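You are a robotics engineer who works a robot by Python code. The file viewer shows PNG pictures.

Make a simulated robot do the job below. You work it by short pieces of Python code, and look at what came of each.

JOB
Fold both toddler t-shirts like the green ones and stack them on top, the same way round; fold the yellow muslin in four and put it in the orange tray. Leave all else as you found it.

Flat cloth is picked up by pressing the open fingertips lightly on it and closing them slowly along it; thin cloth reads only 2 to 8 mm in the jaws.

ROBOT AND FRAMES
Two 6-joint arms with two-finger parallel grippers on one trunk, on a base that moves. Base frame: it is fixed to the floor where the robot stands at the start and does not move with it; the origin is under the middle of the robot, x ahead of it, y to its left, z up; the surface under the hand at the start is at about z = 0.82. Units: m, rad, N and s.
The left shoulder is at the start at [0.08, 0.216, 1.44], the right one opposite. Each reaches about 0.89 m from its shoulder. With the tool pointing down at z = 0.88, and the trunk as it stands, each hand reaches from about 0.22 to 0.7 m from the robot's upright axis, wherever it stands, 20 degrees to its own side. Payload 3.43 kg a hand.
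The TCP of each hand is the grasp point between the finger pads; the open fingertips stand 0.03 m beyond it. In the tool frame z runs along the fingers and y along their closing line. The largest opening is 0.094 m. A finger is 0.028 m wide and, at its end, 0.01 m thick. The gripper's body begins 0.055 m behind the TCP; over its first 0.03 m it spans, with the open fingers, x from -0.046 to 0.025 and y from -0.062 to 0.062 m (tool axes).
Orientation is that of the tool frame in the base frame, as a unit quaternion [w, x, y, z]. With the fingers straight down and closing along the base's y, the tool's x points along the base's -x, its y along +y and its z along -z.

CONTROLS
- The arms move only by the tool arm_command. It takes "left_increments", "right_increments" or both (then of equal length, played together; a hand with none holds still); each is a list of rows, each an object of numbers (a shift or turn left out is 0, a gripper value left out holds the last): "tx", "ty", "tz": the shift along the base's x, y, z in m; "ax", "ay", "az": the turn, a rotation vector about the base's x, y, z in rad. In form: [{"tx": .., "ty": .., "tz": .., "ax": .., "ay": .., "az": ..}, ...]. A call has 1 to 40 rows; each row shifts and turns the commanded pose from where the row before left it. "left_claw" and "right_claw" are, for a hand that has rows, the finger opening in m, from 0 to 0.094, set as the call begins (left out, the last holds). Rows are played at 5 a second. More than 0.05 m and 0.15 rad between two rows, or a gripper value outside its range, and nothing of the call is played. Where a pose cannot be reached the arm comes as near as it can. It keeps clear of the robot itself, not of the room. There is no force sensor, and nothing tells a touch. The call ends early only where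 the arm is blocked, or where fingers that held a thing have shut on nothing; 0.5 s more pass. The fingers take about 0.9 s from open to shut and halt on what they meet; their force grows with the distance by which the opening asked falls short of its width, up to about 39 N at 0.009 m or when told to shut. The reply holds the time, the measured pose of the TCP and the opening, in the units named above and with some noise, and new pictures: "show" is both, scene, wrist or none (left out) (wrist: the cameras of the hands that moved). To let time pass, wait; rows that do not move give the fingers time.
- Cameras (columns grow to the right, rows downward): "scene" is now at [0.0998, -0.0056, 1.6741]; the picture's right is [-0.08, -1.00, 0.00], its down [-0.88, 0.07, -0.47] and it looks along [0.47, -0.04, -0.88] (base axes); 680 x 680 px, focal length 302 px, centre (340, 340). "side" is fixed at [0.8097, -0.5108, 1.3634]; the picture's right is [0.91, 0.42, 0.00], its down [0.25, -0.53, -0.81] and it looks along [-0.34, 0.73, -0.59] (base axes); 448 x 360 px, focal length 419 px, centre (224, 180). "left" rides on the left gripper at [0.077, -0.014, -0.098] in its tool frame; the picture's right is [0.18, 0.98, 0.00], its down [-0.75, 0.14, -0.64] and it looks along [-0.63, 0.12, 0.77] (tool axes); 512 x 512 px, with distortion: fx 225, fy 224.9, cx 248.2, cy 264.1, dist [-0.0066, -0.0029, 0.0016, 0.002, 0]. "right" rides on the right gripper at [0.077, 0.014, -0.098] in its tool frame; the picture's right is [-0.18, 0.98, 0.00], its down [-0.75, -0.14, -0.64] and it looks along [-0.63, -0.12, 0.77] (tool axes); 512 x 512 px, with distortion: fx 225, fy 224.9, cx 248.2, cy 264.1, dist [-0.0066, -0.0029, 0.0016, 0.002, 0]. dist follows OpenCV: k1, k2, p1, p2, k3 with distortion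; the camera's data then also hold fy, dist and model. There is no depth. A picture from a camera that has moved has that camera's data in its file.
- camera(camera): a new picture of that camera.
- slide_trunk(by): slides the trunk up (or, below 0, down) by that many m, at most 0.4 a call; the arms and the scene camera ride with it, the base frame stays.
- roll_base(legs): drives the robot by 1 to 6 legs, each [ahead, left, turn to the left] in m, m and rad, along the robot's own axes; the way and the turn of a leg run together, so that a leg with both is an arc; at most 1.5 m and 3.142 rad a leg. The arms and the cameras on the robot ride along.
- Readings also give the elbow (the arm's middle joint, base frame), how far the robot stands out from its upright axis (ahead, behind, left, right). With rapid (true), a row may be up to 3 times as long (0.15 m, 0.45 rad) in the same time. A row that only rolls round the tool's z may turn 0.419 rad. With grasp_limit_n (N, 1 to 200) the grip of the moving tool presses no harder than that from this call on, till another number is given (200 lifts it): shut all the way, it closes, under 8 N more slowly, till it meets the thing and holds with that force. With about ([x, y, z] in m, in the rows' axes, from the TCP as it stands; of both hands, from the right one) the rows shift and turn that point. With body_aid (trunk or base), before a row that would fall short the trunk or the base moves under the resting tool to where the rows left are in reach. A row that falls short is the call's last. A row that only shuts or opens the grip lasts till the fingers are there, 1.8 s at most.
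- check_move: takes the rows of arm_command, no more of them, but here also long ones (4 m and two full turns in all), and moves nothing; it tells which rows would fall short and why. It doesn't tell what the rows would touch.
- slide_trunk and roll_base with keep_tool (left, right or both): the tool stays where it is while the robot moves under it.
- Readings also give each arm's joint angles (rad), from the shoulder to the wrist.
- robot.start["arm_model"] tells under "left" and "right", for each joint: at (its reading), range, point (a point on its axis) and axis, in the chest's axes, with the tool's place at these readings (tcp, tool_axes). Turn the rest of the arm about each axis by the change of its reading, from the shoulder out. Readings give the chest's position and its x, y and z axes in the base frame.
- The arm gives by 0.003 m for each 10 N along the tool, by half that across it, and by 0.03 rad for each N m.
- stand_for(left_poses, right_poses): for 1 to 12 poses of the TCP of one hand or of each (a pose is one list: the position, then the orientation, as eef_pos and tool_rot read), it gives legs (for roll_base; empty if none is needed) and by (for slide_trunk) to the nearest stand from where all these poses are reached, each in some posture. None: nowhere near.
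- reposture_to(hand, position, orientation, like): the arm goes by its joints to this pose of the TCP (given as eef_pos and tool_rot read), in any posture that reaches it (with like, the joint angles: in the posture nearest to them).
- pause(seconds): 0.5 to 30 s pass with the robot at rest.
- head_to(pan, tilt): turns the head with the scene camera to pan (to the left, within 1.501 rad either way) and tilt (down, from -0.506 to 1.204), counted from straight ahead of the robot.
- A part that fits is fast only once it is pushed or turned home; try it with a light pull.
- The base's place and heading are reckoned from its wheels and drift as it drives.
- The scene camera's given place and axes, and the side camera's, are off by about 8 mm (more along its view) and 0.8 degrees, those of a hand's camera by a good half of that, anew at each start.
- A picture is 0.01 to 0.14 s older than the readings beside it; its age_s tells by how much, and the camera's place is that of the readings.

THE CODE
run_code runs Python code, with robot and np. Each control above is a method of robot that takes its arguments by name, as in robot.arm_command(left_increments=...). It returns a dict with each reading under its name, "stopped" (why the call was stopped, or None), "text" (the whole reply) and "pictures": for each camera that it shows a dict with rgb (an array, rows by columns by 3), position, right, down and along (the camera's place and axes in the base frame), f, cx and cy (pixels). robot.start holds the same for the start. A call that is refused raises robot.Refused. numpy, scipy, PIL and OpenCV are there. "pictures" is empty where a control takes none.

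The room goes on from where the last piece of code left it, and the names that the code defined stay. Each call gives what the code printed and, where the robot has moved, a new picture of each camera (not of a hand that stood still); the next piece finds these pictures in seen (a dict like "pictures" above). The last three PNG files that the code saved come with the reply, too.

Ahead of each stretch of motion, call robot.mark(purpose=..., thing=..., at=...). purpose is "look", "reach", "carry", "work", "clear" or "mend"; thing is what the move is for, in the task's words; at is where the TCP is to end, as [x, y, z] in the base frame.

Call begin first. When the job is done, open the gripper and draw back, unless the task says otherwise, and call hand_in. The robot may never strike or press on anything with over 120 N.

Request:
begin()

```text
The code runs in /workdir/runs/start0.
t: 0.0
left_eef_pos: [0.5335, 0.3501, 0.9929]
left_tool_rot: [0.0, 0.0, 1.0, 0.0]
left_width: 0.0939
left_joint angles: [0.288, 0.367, 0.0, 1.587, 0.0, -1.951, -0.288]
left_elbow: [0.237, 0.262, 1.114]
right_eef_pos: [0.4498, -0.1, 0.9727]
right_tool_rot: [-0.001, 0.0, 1.0, 0.0]
right_width: 0.0939
right_joint angles: [-0.304, 0.124, 0.0, 1.859, 0.0, -1.984, 0.304]
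right_elbow: [0.158, -0.191, 1.085]
trunk travel left (down, up): [-0.771, 0.069]
robot x, y, heading: [0.0007, -0.0017, 0.004]
stands out: [0.58, 0.33, 0.41, 0.3]
chest position: [0.0003, 0.0001, 1.4395]
chest axes: [[1.0, 0.0, -0.0002], [0.0, 1.0, -0.0001], [0.0002, 0.0001, 1.0]]
head pan, tilt: [-0.082, 1.077]
at 0 s; pictures: scene, right, left, side
```

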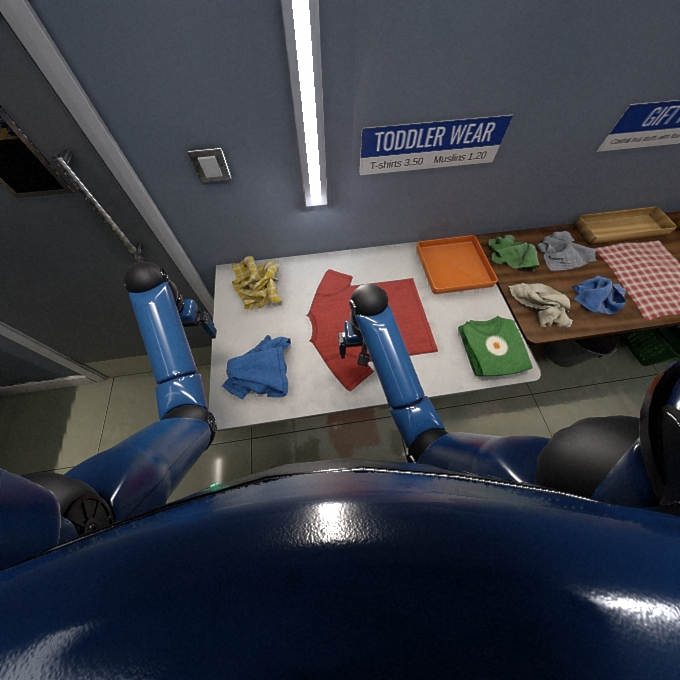

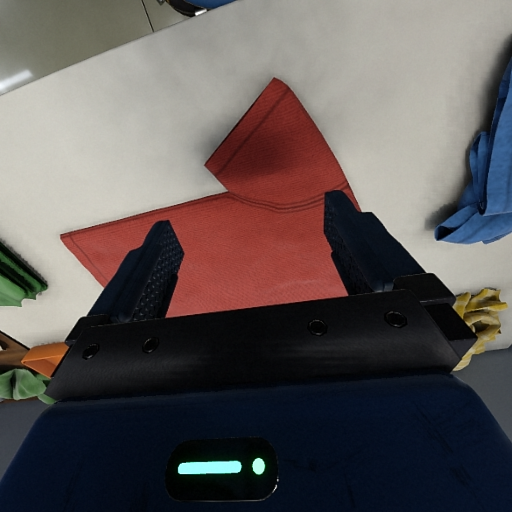

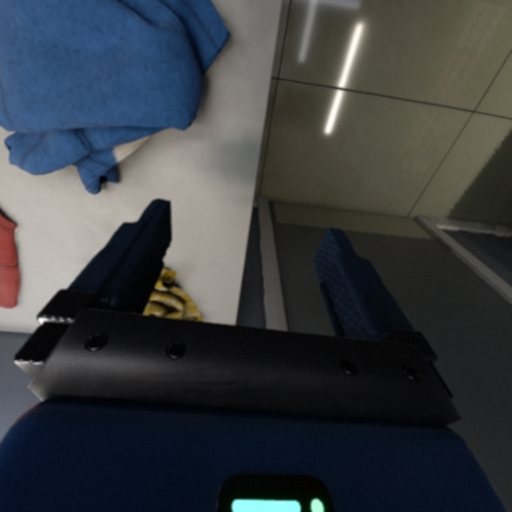

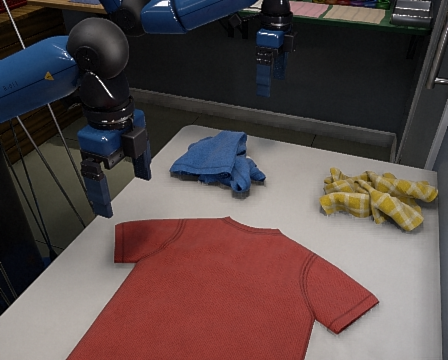

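```python
import numpy as np, cv2
from PIL import Image
print(robot.start.keys())
P=robot.start['pictures']
for k,v in P.items():
    print(k,{a:(b if a!='rgb' else b.shape) for a,b in v.items()})
print(robot.start['arm_model'])
def crop(pic,x0,y0,x1,y1,s,name):
    im=Image.fromarray(pic['rgb'][y0:y1,x0:x1]).resize((int((x1-x0)*s),int((y1-y0)*s)),Image.BICUBIC); im.save(name)
crop(P['scene'],190,210,570,440,3.5,'a.png')
crop(P['scene'],440,295,550,395,9,'b.png')
crop(P['side'],0,0,448,360,2.5,'c.png')
```

```text
dict_keys(['stopped', 'text', 't', 'left_eef_pos', 'left_tool_rot', 'left_width', 'left_joint angles', 'left_elbow', 'right_eef_pos', 'right_tool_rot', 'right_width', 'right_joint angles', 'right_elbow', 'trunk travel left (down, up)', 'robot x, y, heading', 'stands out', 'chest position', 'chest axes', 'head pan, tilt', 'pictures', 'arm_model'])
scene {'position': array([ 0.0998, -0.0056,  1.6741]), 'right': array([-8.280e-02, -9.966e-01,  1.000e-04]), 'down': array([-0.8774,  0.0729, -0.4743]), 'along': array([ 0.4726, -0.0393, -0.8804]), 'f': 301.7, 'cx': 340.0, 'cy': 340.0, 'age_s': 0.044, 'rgb': (680, 680, 3)}
right {'position': array([ 0.3728, -0.0853,  1.071 ]), 'right': array([ 1.849e-01,  9.827e-01, -5.000e-04]), 'down': array([ 0.7539, -0.1415,  0.6416]), 'along': array([ 0.6305, -0.119 , -0.7671]), 'f': 225.0, 'cx': 248.2, 'cy': 264.1, 'fy': 224.9, 'dist': array([-0.0066, -0.0029,  0.0016,  0.002 ,  0.    ]), 'model': 'radial', 'age_s': 0.021, 'rgb': (512, 512, 3)}
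left {'position': array([0.4564, 0.3359, 1.091 ]), 'right': array([-0.1839,  0.9829,  0.    ]), 'down': array([0.7536, 0.1409, 0.6421]), 'along': array([ 0.6311,  0.1181, -0.7666]), 'f': 225.0, 'cx': 248.2, 'cy': 264.1, 'fy': 224.9, 'dist': array([-0.0066, -0.0029,  0.0016,  0.002 ,  0.    ]), 'model': 'radial', 'age_s': 0.046, 'rgb': (512, 512, 3)}
side {'position': array([ 0.8097, -0.5108,  1.3634]), 'right': array([0.9067, 0.4218, 0.    ]), 'down': array([ 0.2485, -0.5343, -0.8079]), 'along': array([-0.3408,  0.7326, -0.5893]), 'f': 418.9, 'cx': 224.0, 'cy': 180.0, 'age_s': 0.09, 'rgb': (360, 448, 3)}
{'left': {'at': [0.28815, 0.36582, 0.0, 1.58616, -0.00017, -1.9518, -0.28833], 'range': [[-1.8675, 1.8675], [-1.15192, 2.16421], [0.0, 0.0], [0.03491, 2.56563], [-2.86234, 2.86234], [-2.00713, 2.00713], [-3.00197, 3.00197]], 'point': [[0.0797, 0.2155, 0.1021], [0.0797, 0.2156, 0.0002], [0.117, 0.2266, -0.1013], [0.2372, 0.2622, -0.325], [0.3408, 0.293, -0.3215], [0.533, 0.3499, -0.2411], [0.533, 0.35, -0.3111]], 'axis': [[-0.0002, -0.0001, 1.0], [0.2843, -0.9587, 0.0], [0.0, 0.0, 0.0], [0.2843, -0.9587, 0.0], [-0.8899, -0.2638, -0.3721], [0.2843, -0.9587, -0.0001], [-0.0002, -0.0002, 1.0]], 'slides': [False, False, False, False, False, False, False], 'tcp': [0.533, 0.35, -0.4461], 'tool_axes': [[-1.0, 0.0, -0.0002], [0.0, 1.0, 0.0002], [0.0002, 0.0002, -1.0]]}, 'right': {'at': [-0.30299, 0.12427, 0.0, 1.8586, 0.0, -1.98409, 0.30351], 'range': [[-1.8675, 1.8675], [-1.15192, 2.16421], [0.0, 0.0], [0.03491, 2.56563], [-2.86234, 2.86234], [-2.00713, 2.00713], [-3.00197, 3.00197]], 'point': [[0.0797, -0.2157, 0.1021], [0.0797, -0.2157, 0.0002], [0.0926, -0.2117, -0.1077], [0.1577, -0.1913, -0.3548], [0.2607, -0.1591, -0.348], [0.4495, -0.1001, -0.2614], [0.4495, -0.1001, -0.3314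]], 'axis': [[0.0002, 0.0001, -1.0], [0.2985, -0.9544, 0.0], [0.0, 0.0, 0.0], [0.2985, -0.9544, 0.0], [0.8744, 0.2734, 0.4008], [0.2985, -0.9544, 0.0], [-0.0009, -0.0003, -1.0]], 'slides': [False, False, False, False, False, False, False], 'tcp': [0.4494, -0.1001, -0.4664], 'tool_axes': [[-1.0, 0.0004, 0.0009], [0.0004, 1.0, -0.0003], [-0.0009, -0.0003, -1.0]]}}
at 0 s; pictures: a.png, b.png, c.png
```

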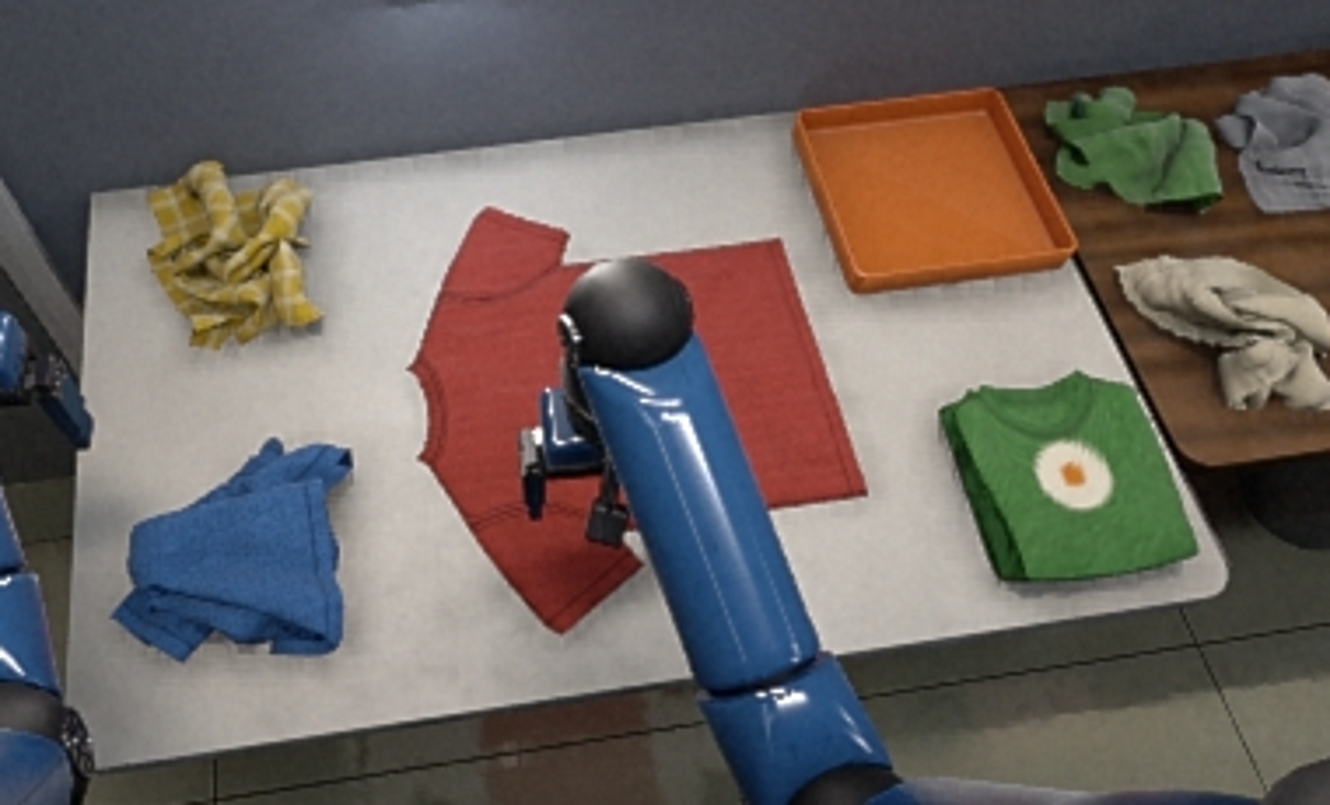

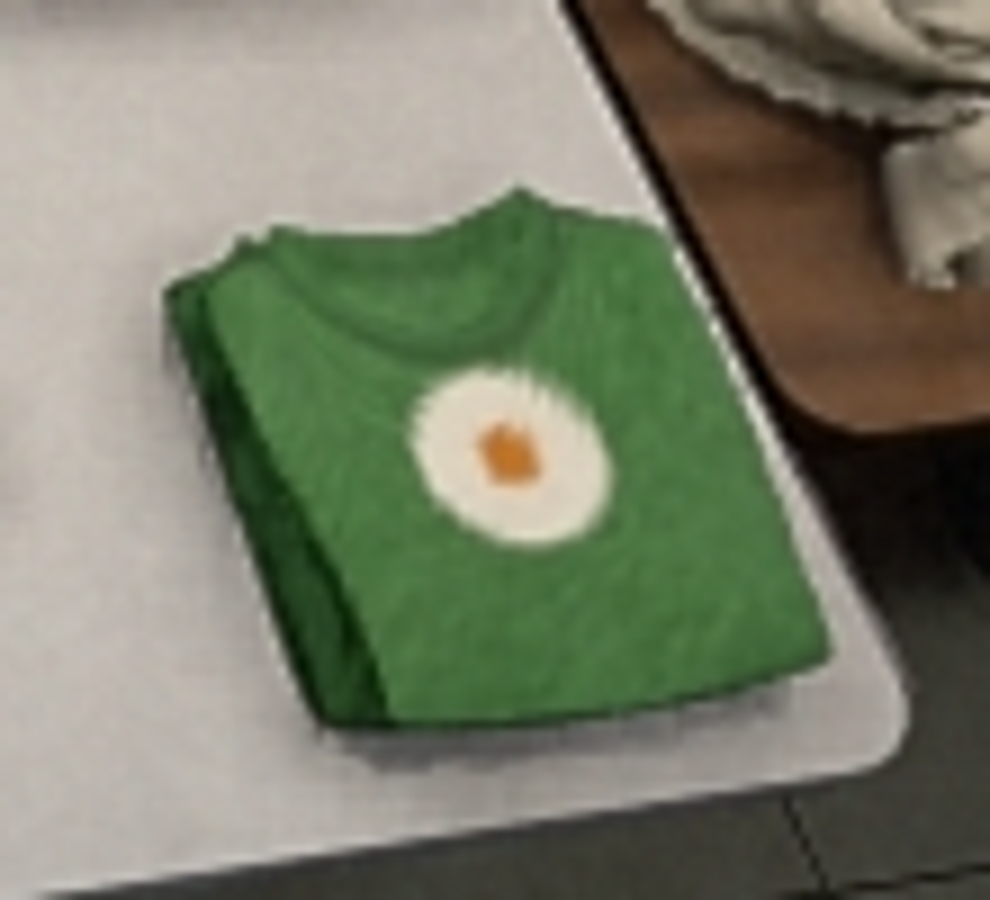

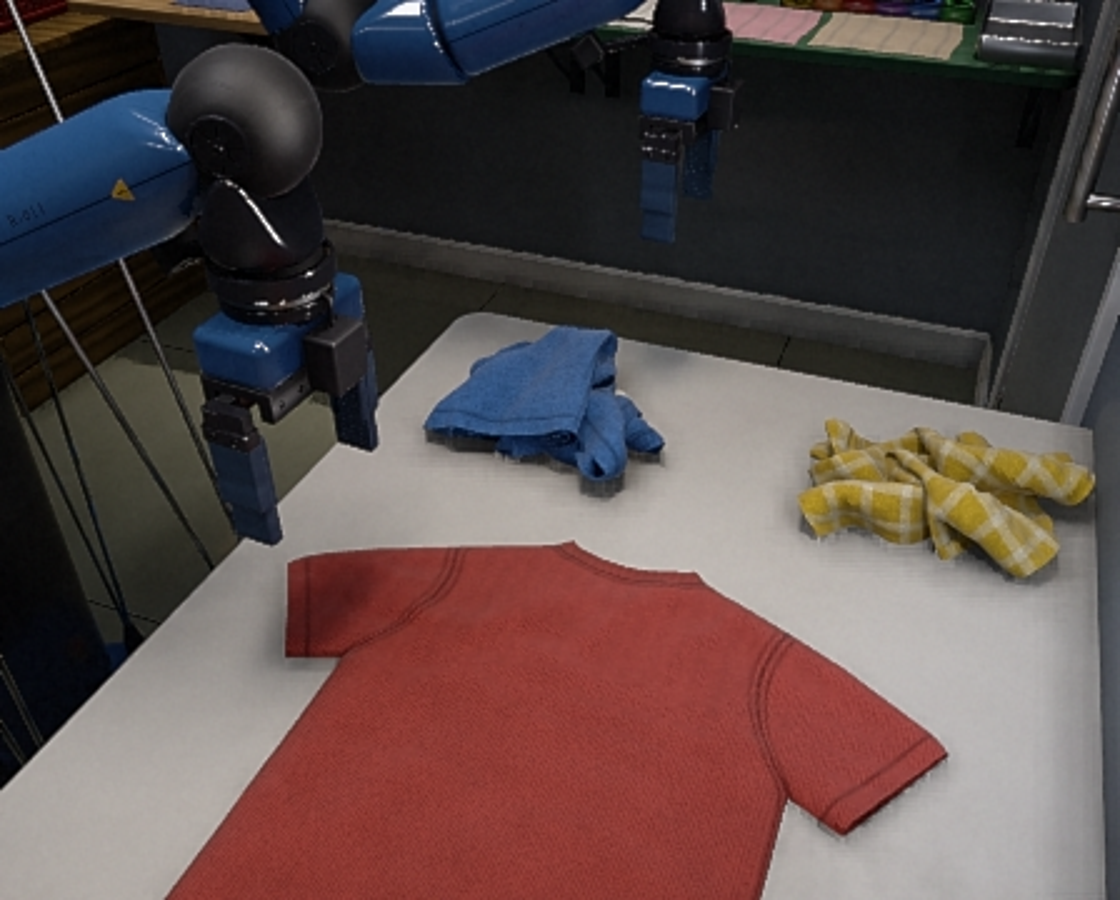

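```python
from scipy.spatial.transform import Rotation as Rot
def proj(pic,X):
    X=np.asarray(X,float); d=X-pic['position']
    x=d@pic['right']; y=d@pic['down']; z=d@pic['along']
    x=x/z; y=y/z
    if 'dist' in pic:
        k1,k2,p1,p2,k3=pic['dist']; r2=x*x+y*y
        rad=1+k1*r2+k2*r2*r2
        x,y=x*rad+2*p1*x*y+p2*(r2+2*x*x), y*rad+p1*(r2+2*y*y)+2*p2*x*y
    u=pic['f']*x+pic['cx']; v=pic.get('fy',pic['f'])*y+pic['cy']
    return np.stack([u,v],-1),z
def ray(pic,u,v):
    x=(u-pic['cx'])/pic['f']; y=(v-pic['cy'])/pic.get('fy',pic['f'])
    if 'dist' in pic:
        p=cv2.undistortPoints(np.array([[[u,v]]],float),np.array([[pic['f'],0,pic['cx']],[0,pic['fy'],pic['cy']],[0,0,1]]),np.array(pic['dist']))
        x,y=p[0,0]
    d=x*pic['right']+y*pic['down']+pic['along']; return d/np.linalg.norm(d)
def bp(pic,u,v,z=0.82):
    d=ray(pic,u,v); return pic['position']+d*(z-pic['position'][2])/d[2]
def tri(obs):
    A=np.zeros((3,3)); b=np.zeros(3)
    for pic,u,v in obs:
        d=ray(pic,u,v); M=np.eye(3)-np.outer(d,d); A+=M; b+=M@pic['position']
    X=np.linalg.solve(A,b)
    return X,[float(np.linalg.norm(np.cross(X-p['position'],ray(p,u,v)))) for p,u,v in obs]
def ortho(pic,name=None,xr=(0.2,0.9),yr=(-0.75,0.45),z=0.82,res=0.001,grid=0.05,marks=None):
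    xs=np.arange(xr[1],xr[0],-res); ys=np.arange(yr[1],yr[0],-res)
    Y,X=np.meshgrid(ys,xs)
    uv,zz=proj(pic,np.stack([X,Y,np.full_like(X,z)],-1))
    uv[zz<0.02]=-100
    im=cv2.remap(pic['rgb'],uv[...,0].astype(np.float32),uv[...,1].astype(np.float32),cv2.INTER_CUBIC)
    im=np.ascontiguousarray(im)
    if grid:
        ov=im.copy()
        for gx in np.arange(np.ceil(xr[0]/grid-1e-6)*grid,xr[1]+1e-6,grid):
            r=int(round((xr[1]-gx)/res)); cv2.line(ov,(0,r),(im.shape[1],r),(0,255,255),1)
        for gy in np.arange(np.ceil(yr[0]/grid-1e-6)*grid,yr[1]+1e-6,grid):
            c=int(round((yr[1]-gy)/res)); cv2.line(ov,(c,0),(c,im.shape[0]),(0,255,255),1)
        im=cv2.addWeighted(im,0.75,ov,0.25,0)
        for gx in np.arange(np.ceil(xr[0]/grid-1e-6)*grid,xr[1]+1e-6,grid):
            r=int(round((xr[1]-gx)/res)); cv2.putText(im,'%.2f'%gx,(2,r-2),0,0.4,(255,0,255),1,cv2.LINE_AA)
        for gy in np.arange(np.ceil(yr[0]/grid-1e-6)*grid,yr[1]+1e-6,grid):
            c=int(round((yr[1]-gy)/res)); cv2.putText(im,'%.2f'%gy,(c-16,12),0,0.38,(255,0,255),1,cv2.LINE_AA)
    if marks:
        for m in marks:
            cv2.circle(im,(int(round((yr[1]-m[1])/res)),int(round((xr[1]-m[0])/res))),4,(255,255,0),1)
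    if name: Image.fromarray(im).save(name)
    return im
ortho(P['scene'],'a.png'); ortho(P['side'],'b.png'); ortho(P['right'],'c.png')
```

```text
at 0 s; pictures: a.png, b.png, c.png
```

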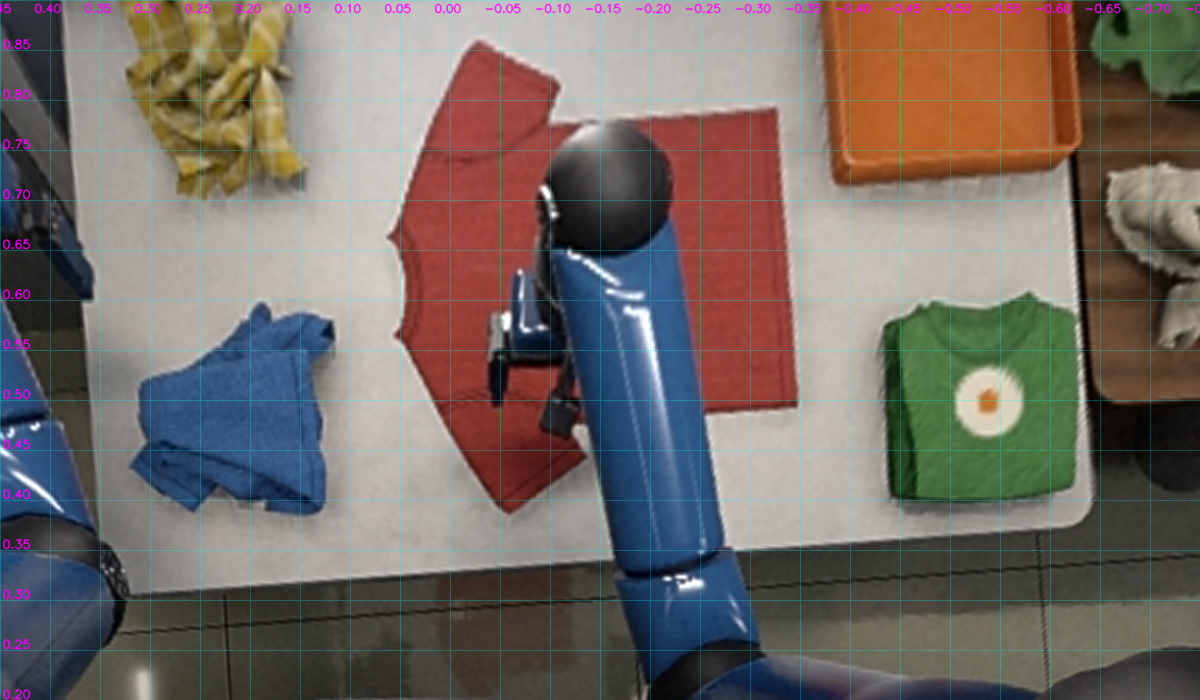

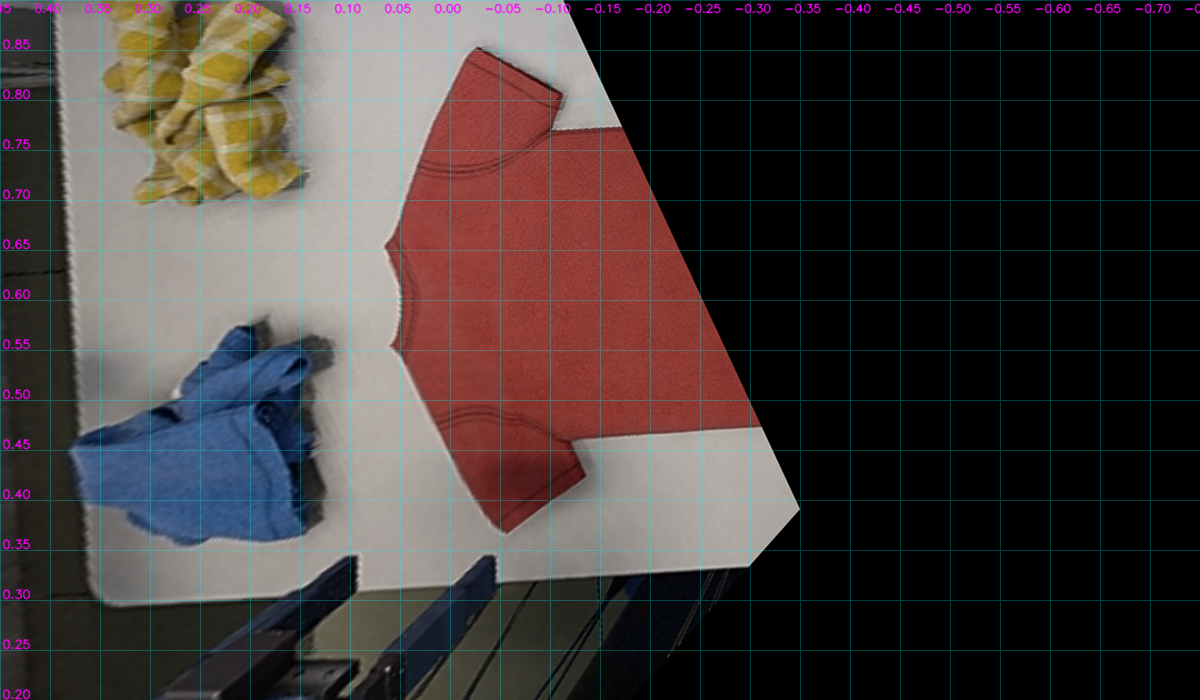

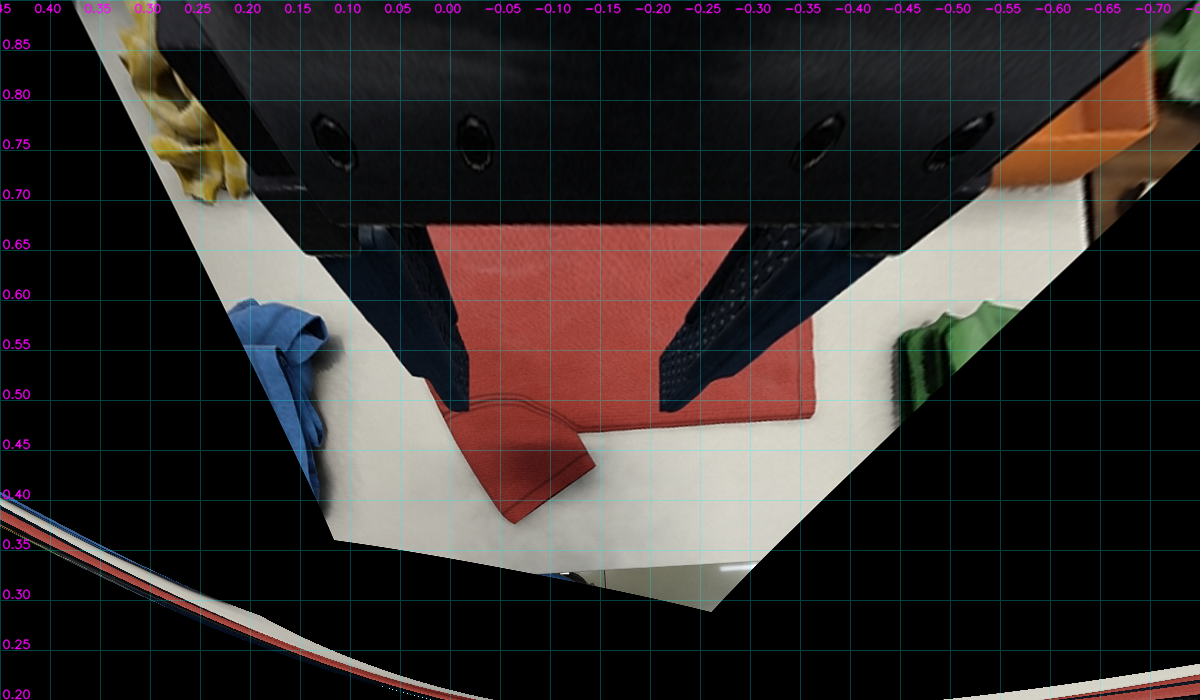

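```python
import time
def snap(cam,n=1):
    acc=None
    for i in range(n):
        r=robot.camera(camera=cam); p=r['pictures'][cam]
        acc=p['rgb'].astype(float) if acc is None else acc+p['rgb']
    p=dict(p); p['rgb']=np.clip(acc/n,0,255).astype(np.uint8)
    global last; last=r
    return p
t0=time.time()
S0={c:snap(c,4) for c in ['scene','side','left','right']}
print(time.time()-t0, last['text'])
ortho(S0['scene'],'a.png',xr=(0.25,1.05))
crop(S0['left'],0,0,300,260,3.5,'b.png')
crop(S0['side'],150,110,448,360,4,'c.png')
```

```text
4.767833471298218 taken
at 0 s; pictures: a.png, b.png, c.png
```

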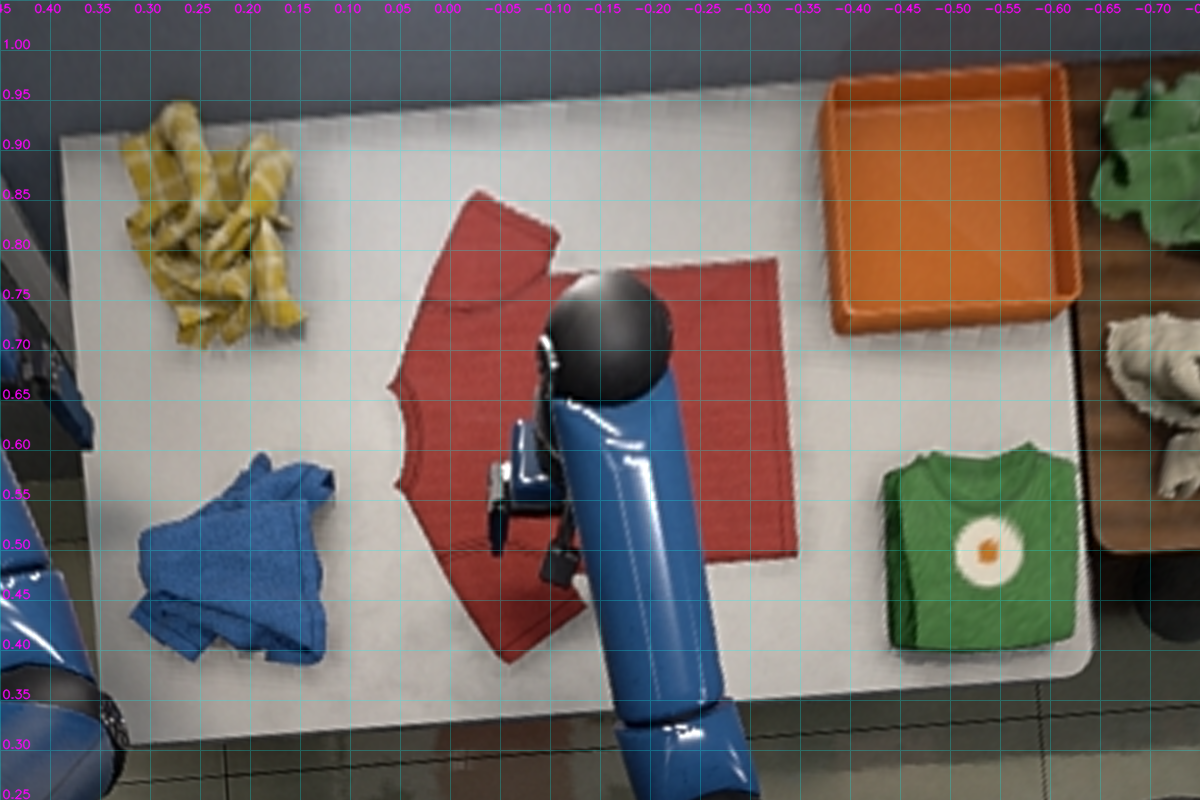

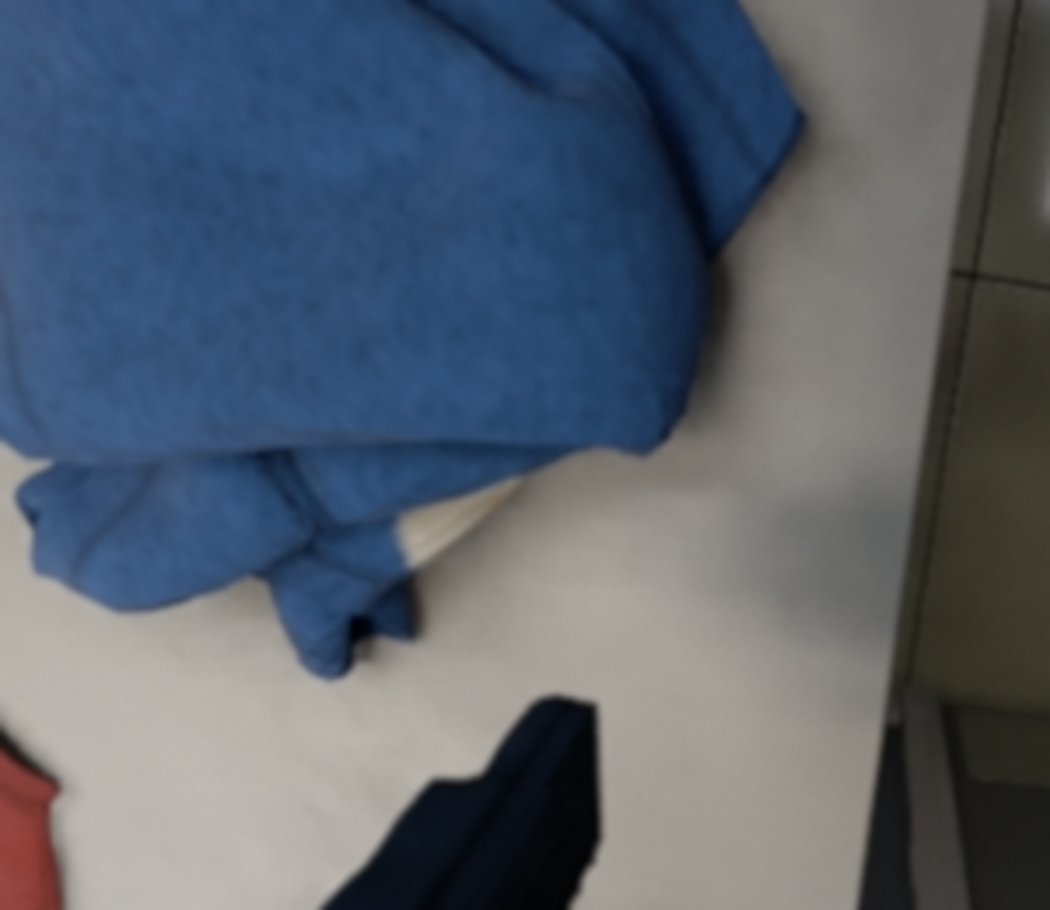

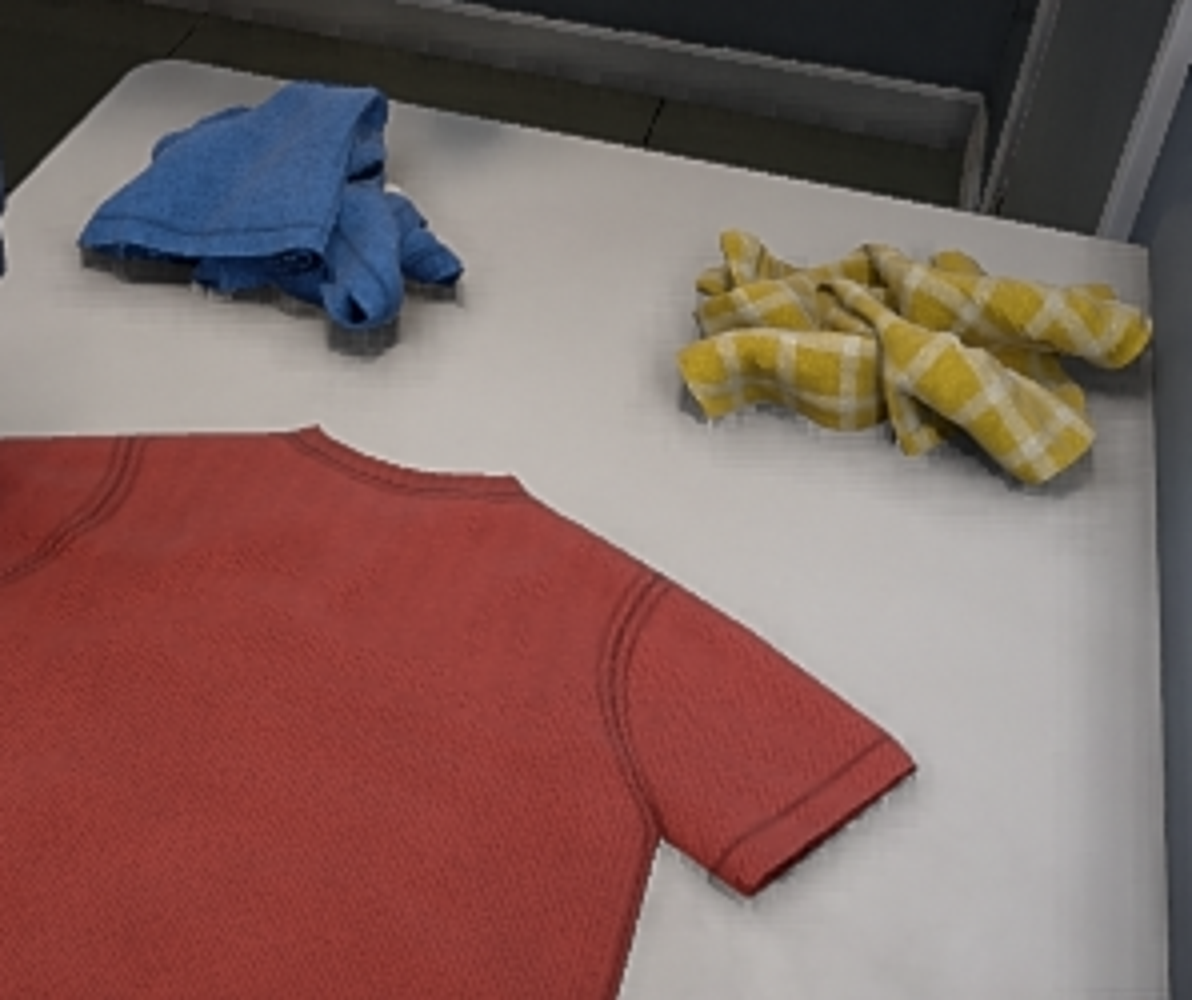

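```python
from scipy.optimize import least_squares
AM=robot.start['arm_model']
JI=[0,1,3,4,5,6]
def fk(h,q):
    m=AM[h]; R=np.eye(3); t=np.zeros(3); pts=[]
    for i in range(7):
        p=np.array(m['point'][i]); pts.append(R@p+t)
        if i==2: continue
        a=np.array(m['axis'][i]); Ri=Rot.from_rotvec(a/np.linalg.norm(a)*(q[i]-m['at'][i])).as_matrix()
        t=t+R@(p-Ri@p); R=R@Ri
    return R@np.array(m['tcp'])+t, R@np.array(m['tool_axes']).T, pts
R0=np.array([[-1,0,0],[0,1,0],[0,0,-1.]])
def ori(yaw=0,tilt=0,tdir=0):
    # yaw about z (deg); then tips lean by tilt (deg) toward base direction tdir (deg)
    d=np.radians(tdir); ax=np.array([np.sin(d),-np.cos(d),0])
    return Rot.from_rotvec(ax*np.radians(tilt)).as_matrix()@Rot.from_euler('z',yaw,degrees=True).as_matrix()@R0
def ik(h,p,R,chest=(0,0,1.44),head=0.0,q0=None):
    Rc=Rot.from_euler('z',head).as_matrix()
    p=Rc.T@(np.array(p)-np.array(chest)); R=Rc.T@R
    m=AM[h]; q0=np.array(m['at'] if q0 is None else q0,float); rg=np.array(m['range'])
    def f(x):
        q=q0.copy(); q[JI]=x; a,b,_=fk(h,q)
        return np.r_[a-p,0.2*Rot.from_matrix(b@R.T).as_rotvec()]
    s=least_squares(f,np.clip(q0[JI],rg[JI,0]+1e-3,rg[JI,1]-1e-3),bounds=(rg[JI,0],rg[JI,1]))
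    q=q0.copy(); q[JI]=s.x
    return q,np.linalg.norm(s.fun)
print(ori(0,30,0)[:,2])
for cz in [1.50,1.44,1.36,1.28]:
  for tilt in [-40,-20,0,20,40]:
    R=ori(0,tilt,0); ok=[]
    for x in np.arange(0.25,0.95,0.025):
        q,e=ik('left',np.array([x,0.0,0.822])-0.03*R[:,2],R,(0,0,cz))
        if e<0.002: ok.append(x)
    print(cz,tilt,(round(min(ok),3),round(max(ok),3)) if ok else None)
# triangulate
sc,sd,rh,lh=S0['scene'],S0['side'],S0['right'],S0['left']
crop(rh,40,60,380,300,3.5,'a.png'); crop(sc,290,255,450,400,7,'b.png'); crop(sd,60,30,400,350,3.4,'c.png')
```

```text
[ 0.5        0.        -0.8660254]
1.5 -40 (np.float64(0.25), np.float64(0.325))
1.5 -20 (np.float64(0.25), np.float64(0.45))
1.5 0 (np.float64(0.25), np.float64(0.55))
1.5 20 (np.float64(0.25), np.float64(0.6))
1.5 40 (np.float64(0.25), np.float64(0.65))
1.44 -40 (np.float64(0.25), np.float64(0.4))
1.44 -20 (np.float64(0.25), np.float64(0.5))
1.44 0 (np.float64(0.25), np.float64(0.6))
1.44 20 (np.float64(0.25), np.float64(0.675))
1.44 40 (np.float64(0.25), np.float64(0.7))
1.36 -40 (np.float64(0.45), np.float64(0.45))
1.36 -20 (np.float64(0.45), np.float64(0.55))
1.36 0 (np.float64(0.25), np.float64(0.65))
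1.36 20 (np.float64(0.25), np.float64(0.725))
1.36 40 (np.float64(0.25), np.float64(0.775))
1.28 -40 None
1.28 -20 (np.float64(0.575), np.float64(0.6))
1.28 0 (np.float64(0.5), np.float64(0.675))
1.28 20 (np.float64(0.25), np.float64(0.75))
1.28 40 (np.float64(0.25), np.float64(0.8))
at 0 s; pictures: a.png, b.png, c.png
```

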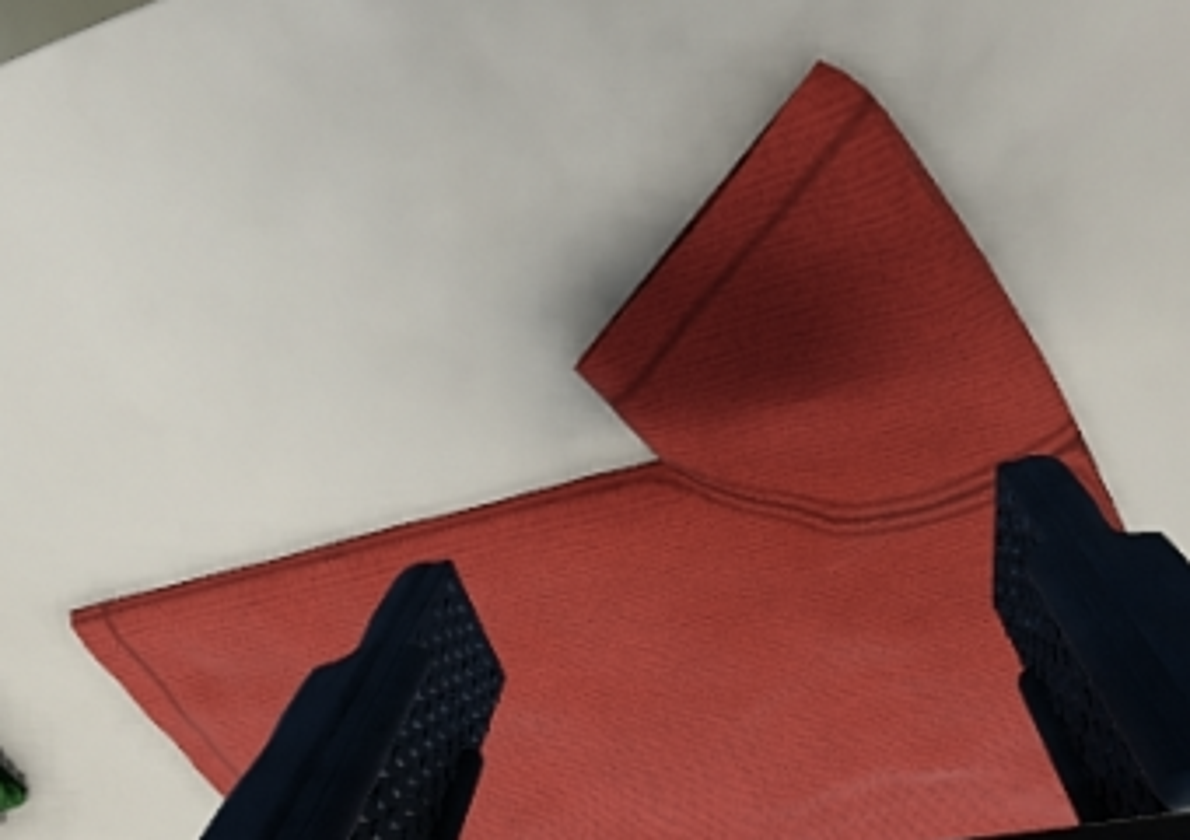

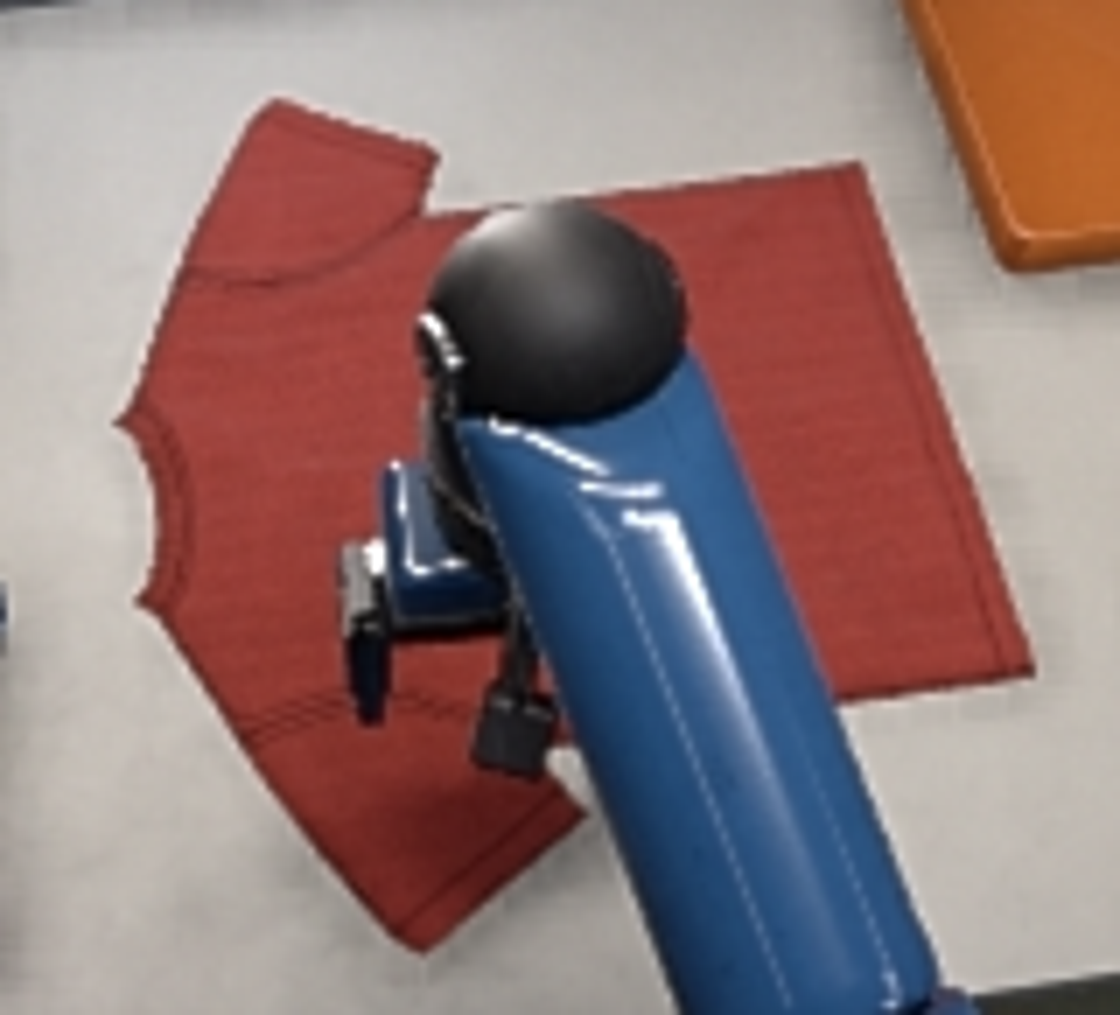

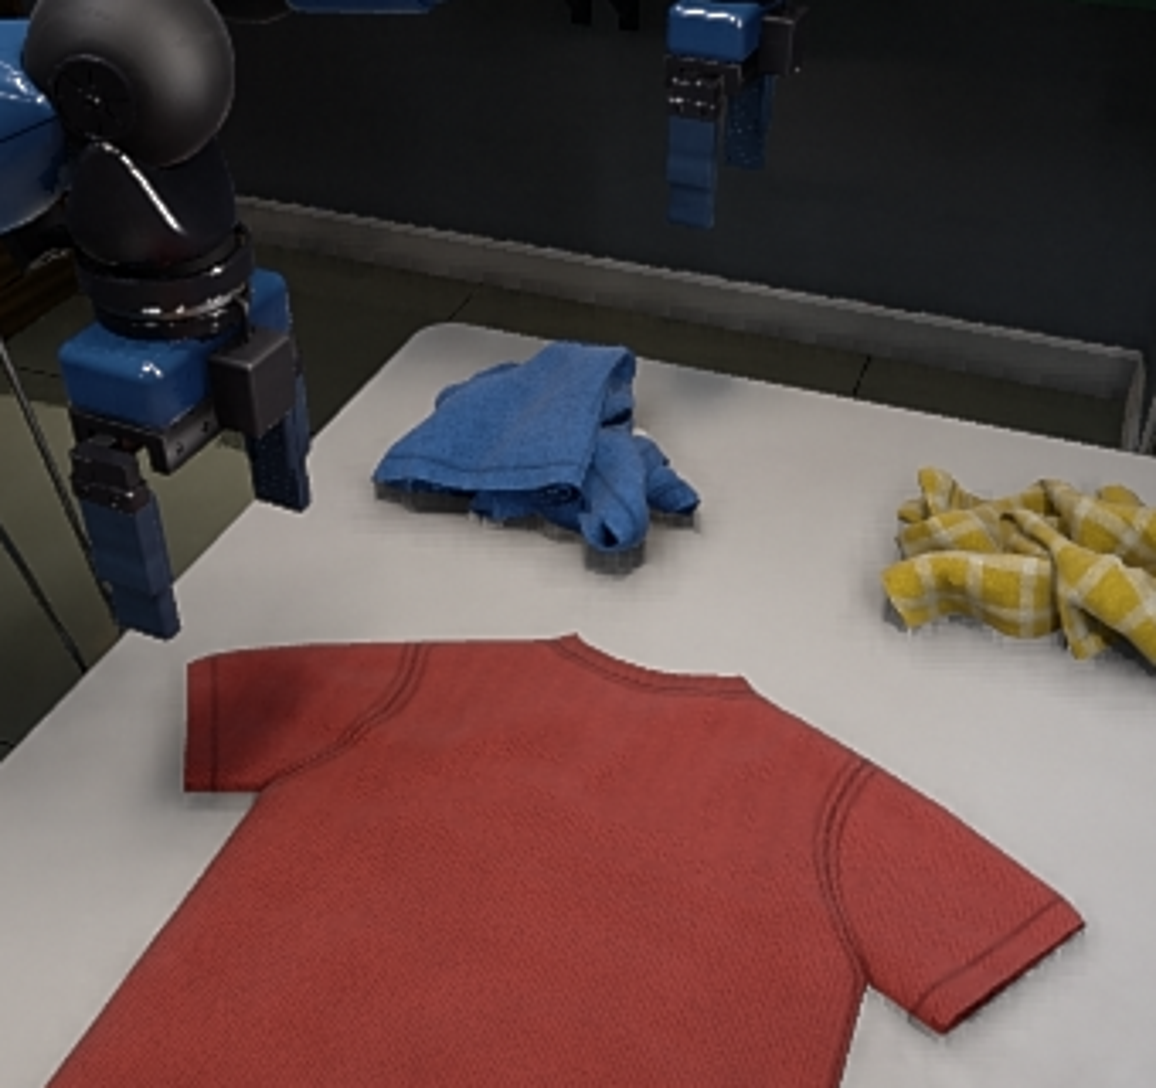

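```python
def q2R(q): return Rot.from_quat([q[1],q[2],q[3],q[0]]).as_matrix()
st=robot.start
pr=np.array(st['right_eef_pos']); Rr=q2R(st['right_tool_rot']); pl=np.array(st['left_eef_pos']); Rl=q2R(st['left_tool_rot'])
for sy in (-1,1):
  for sx in (1,-1):
    print(sy,sx,proj(rh,pr+Rr@[sx*0.014,sy*0.047,0.03])[0].round(1),proj(lh,pl+Rl@[sx*0.014,sy*0.047,0.03])[0].round(1))
print(proj(sd,[[0.4498,-0.157,0.9427],[0.4498,-0.053,0.9427],[0.5335,0.293,0.9629],[0.5335,0.397,0.9629]])[0])
print(proj(sc,[[0.4498-0.014,-0.048,0.9427],[0.5335-0.014,0.298,0.9629]])[0])
crop(lh,100,170,400,350,4,'a.png'); crop(sc,160,270,250,360,10,'b.png'); crop(rh,100,0,300,60,5,'c.png')
```

```text
-1 1 [172.8 223.9] [175.  198.5]
-1 -1 [188.  257.2] [175.8 237.2]
1 1 [321.  198.2] [323.5 223.8]
1 -1 [320.3 237. ] [308.2 257.3]
[[106.20651489 220.84995029]
 [144.94926277 183.46879963]
 [264.39106631 100.44060326]
 [279.76344475  83.14209611]]
[[345.38670914 358.38052323]
 [214.72842279 336.7362412 ]]
at 0 s; pictures: a.png, b.png, c.png
```

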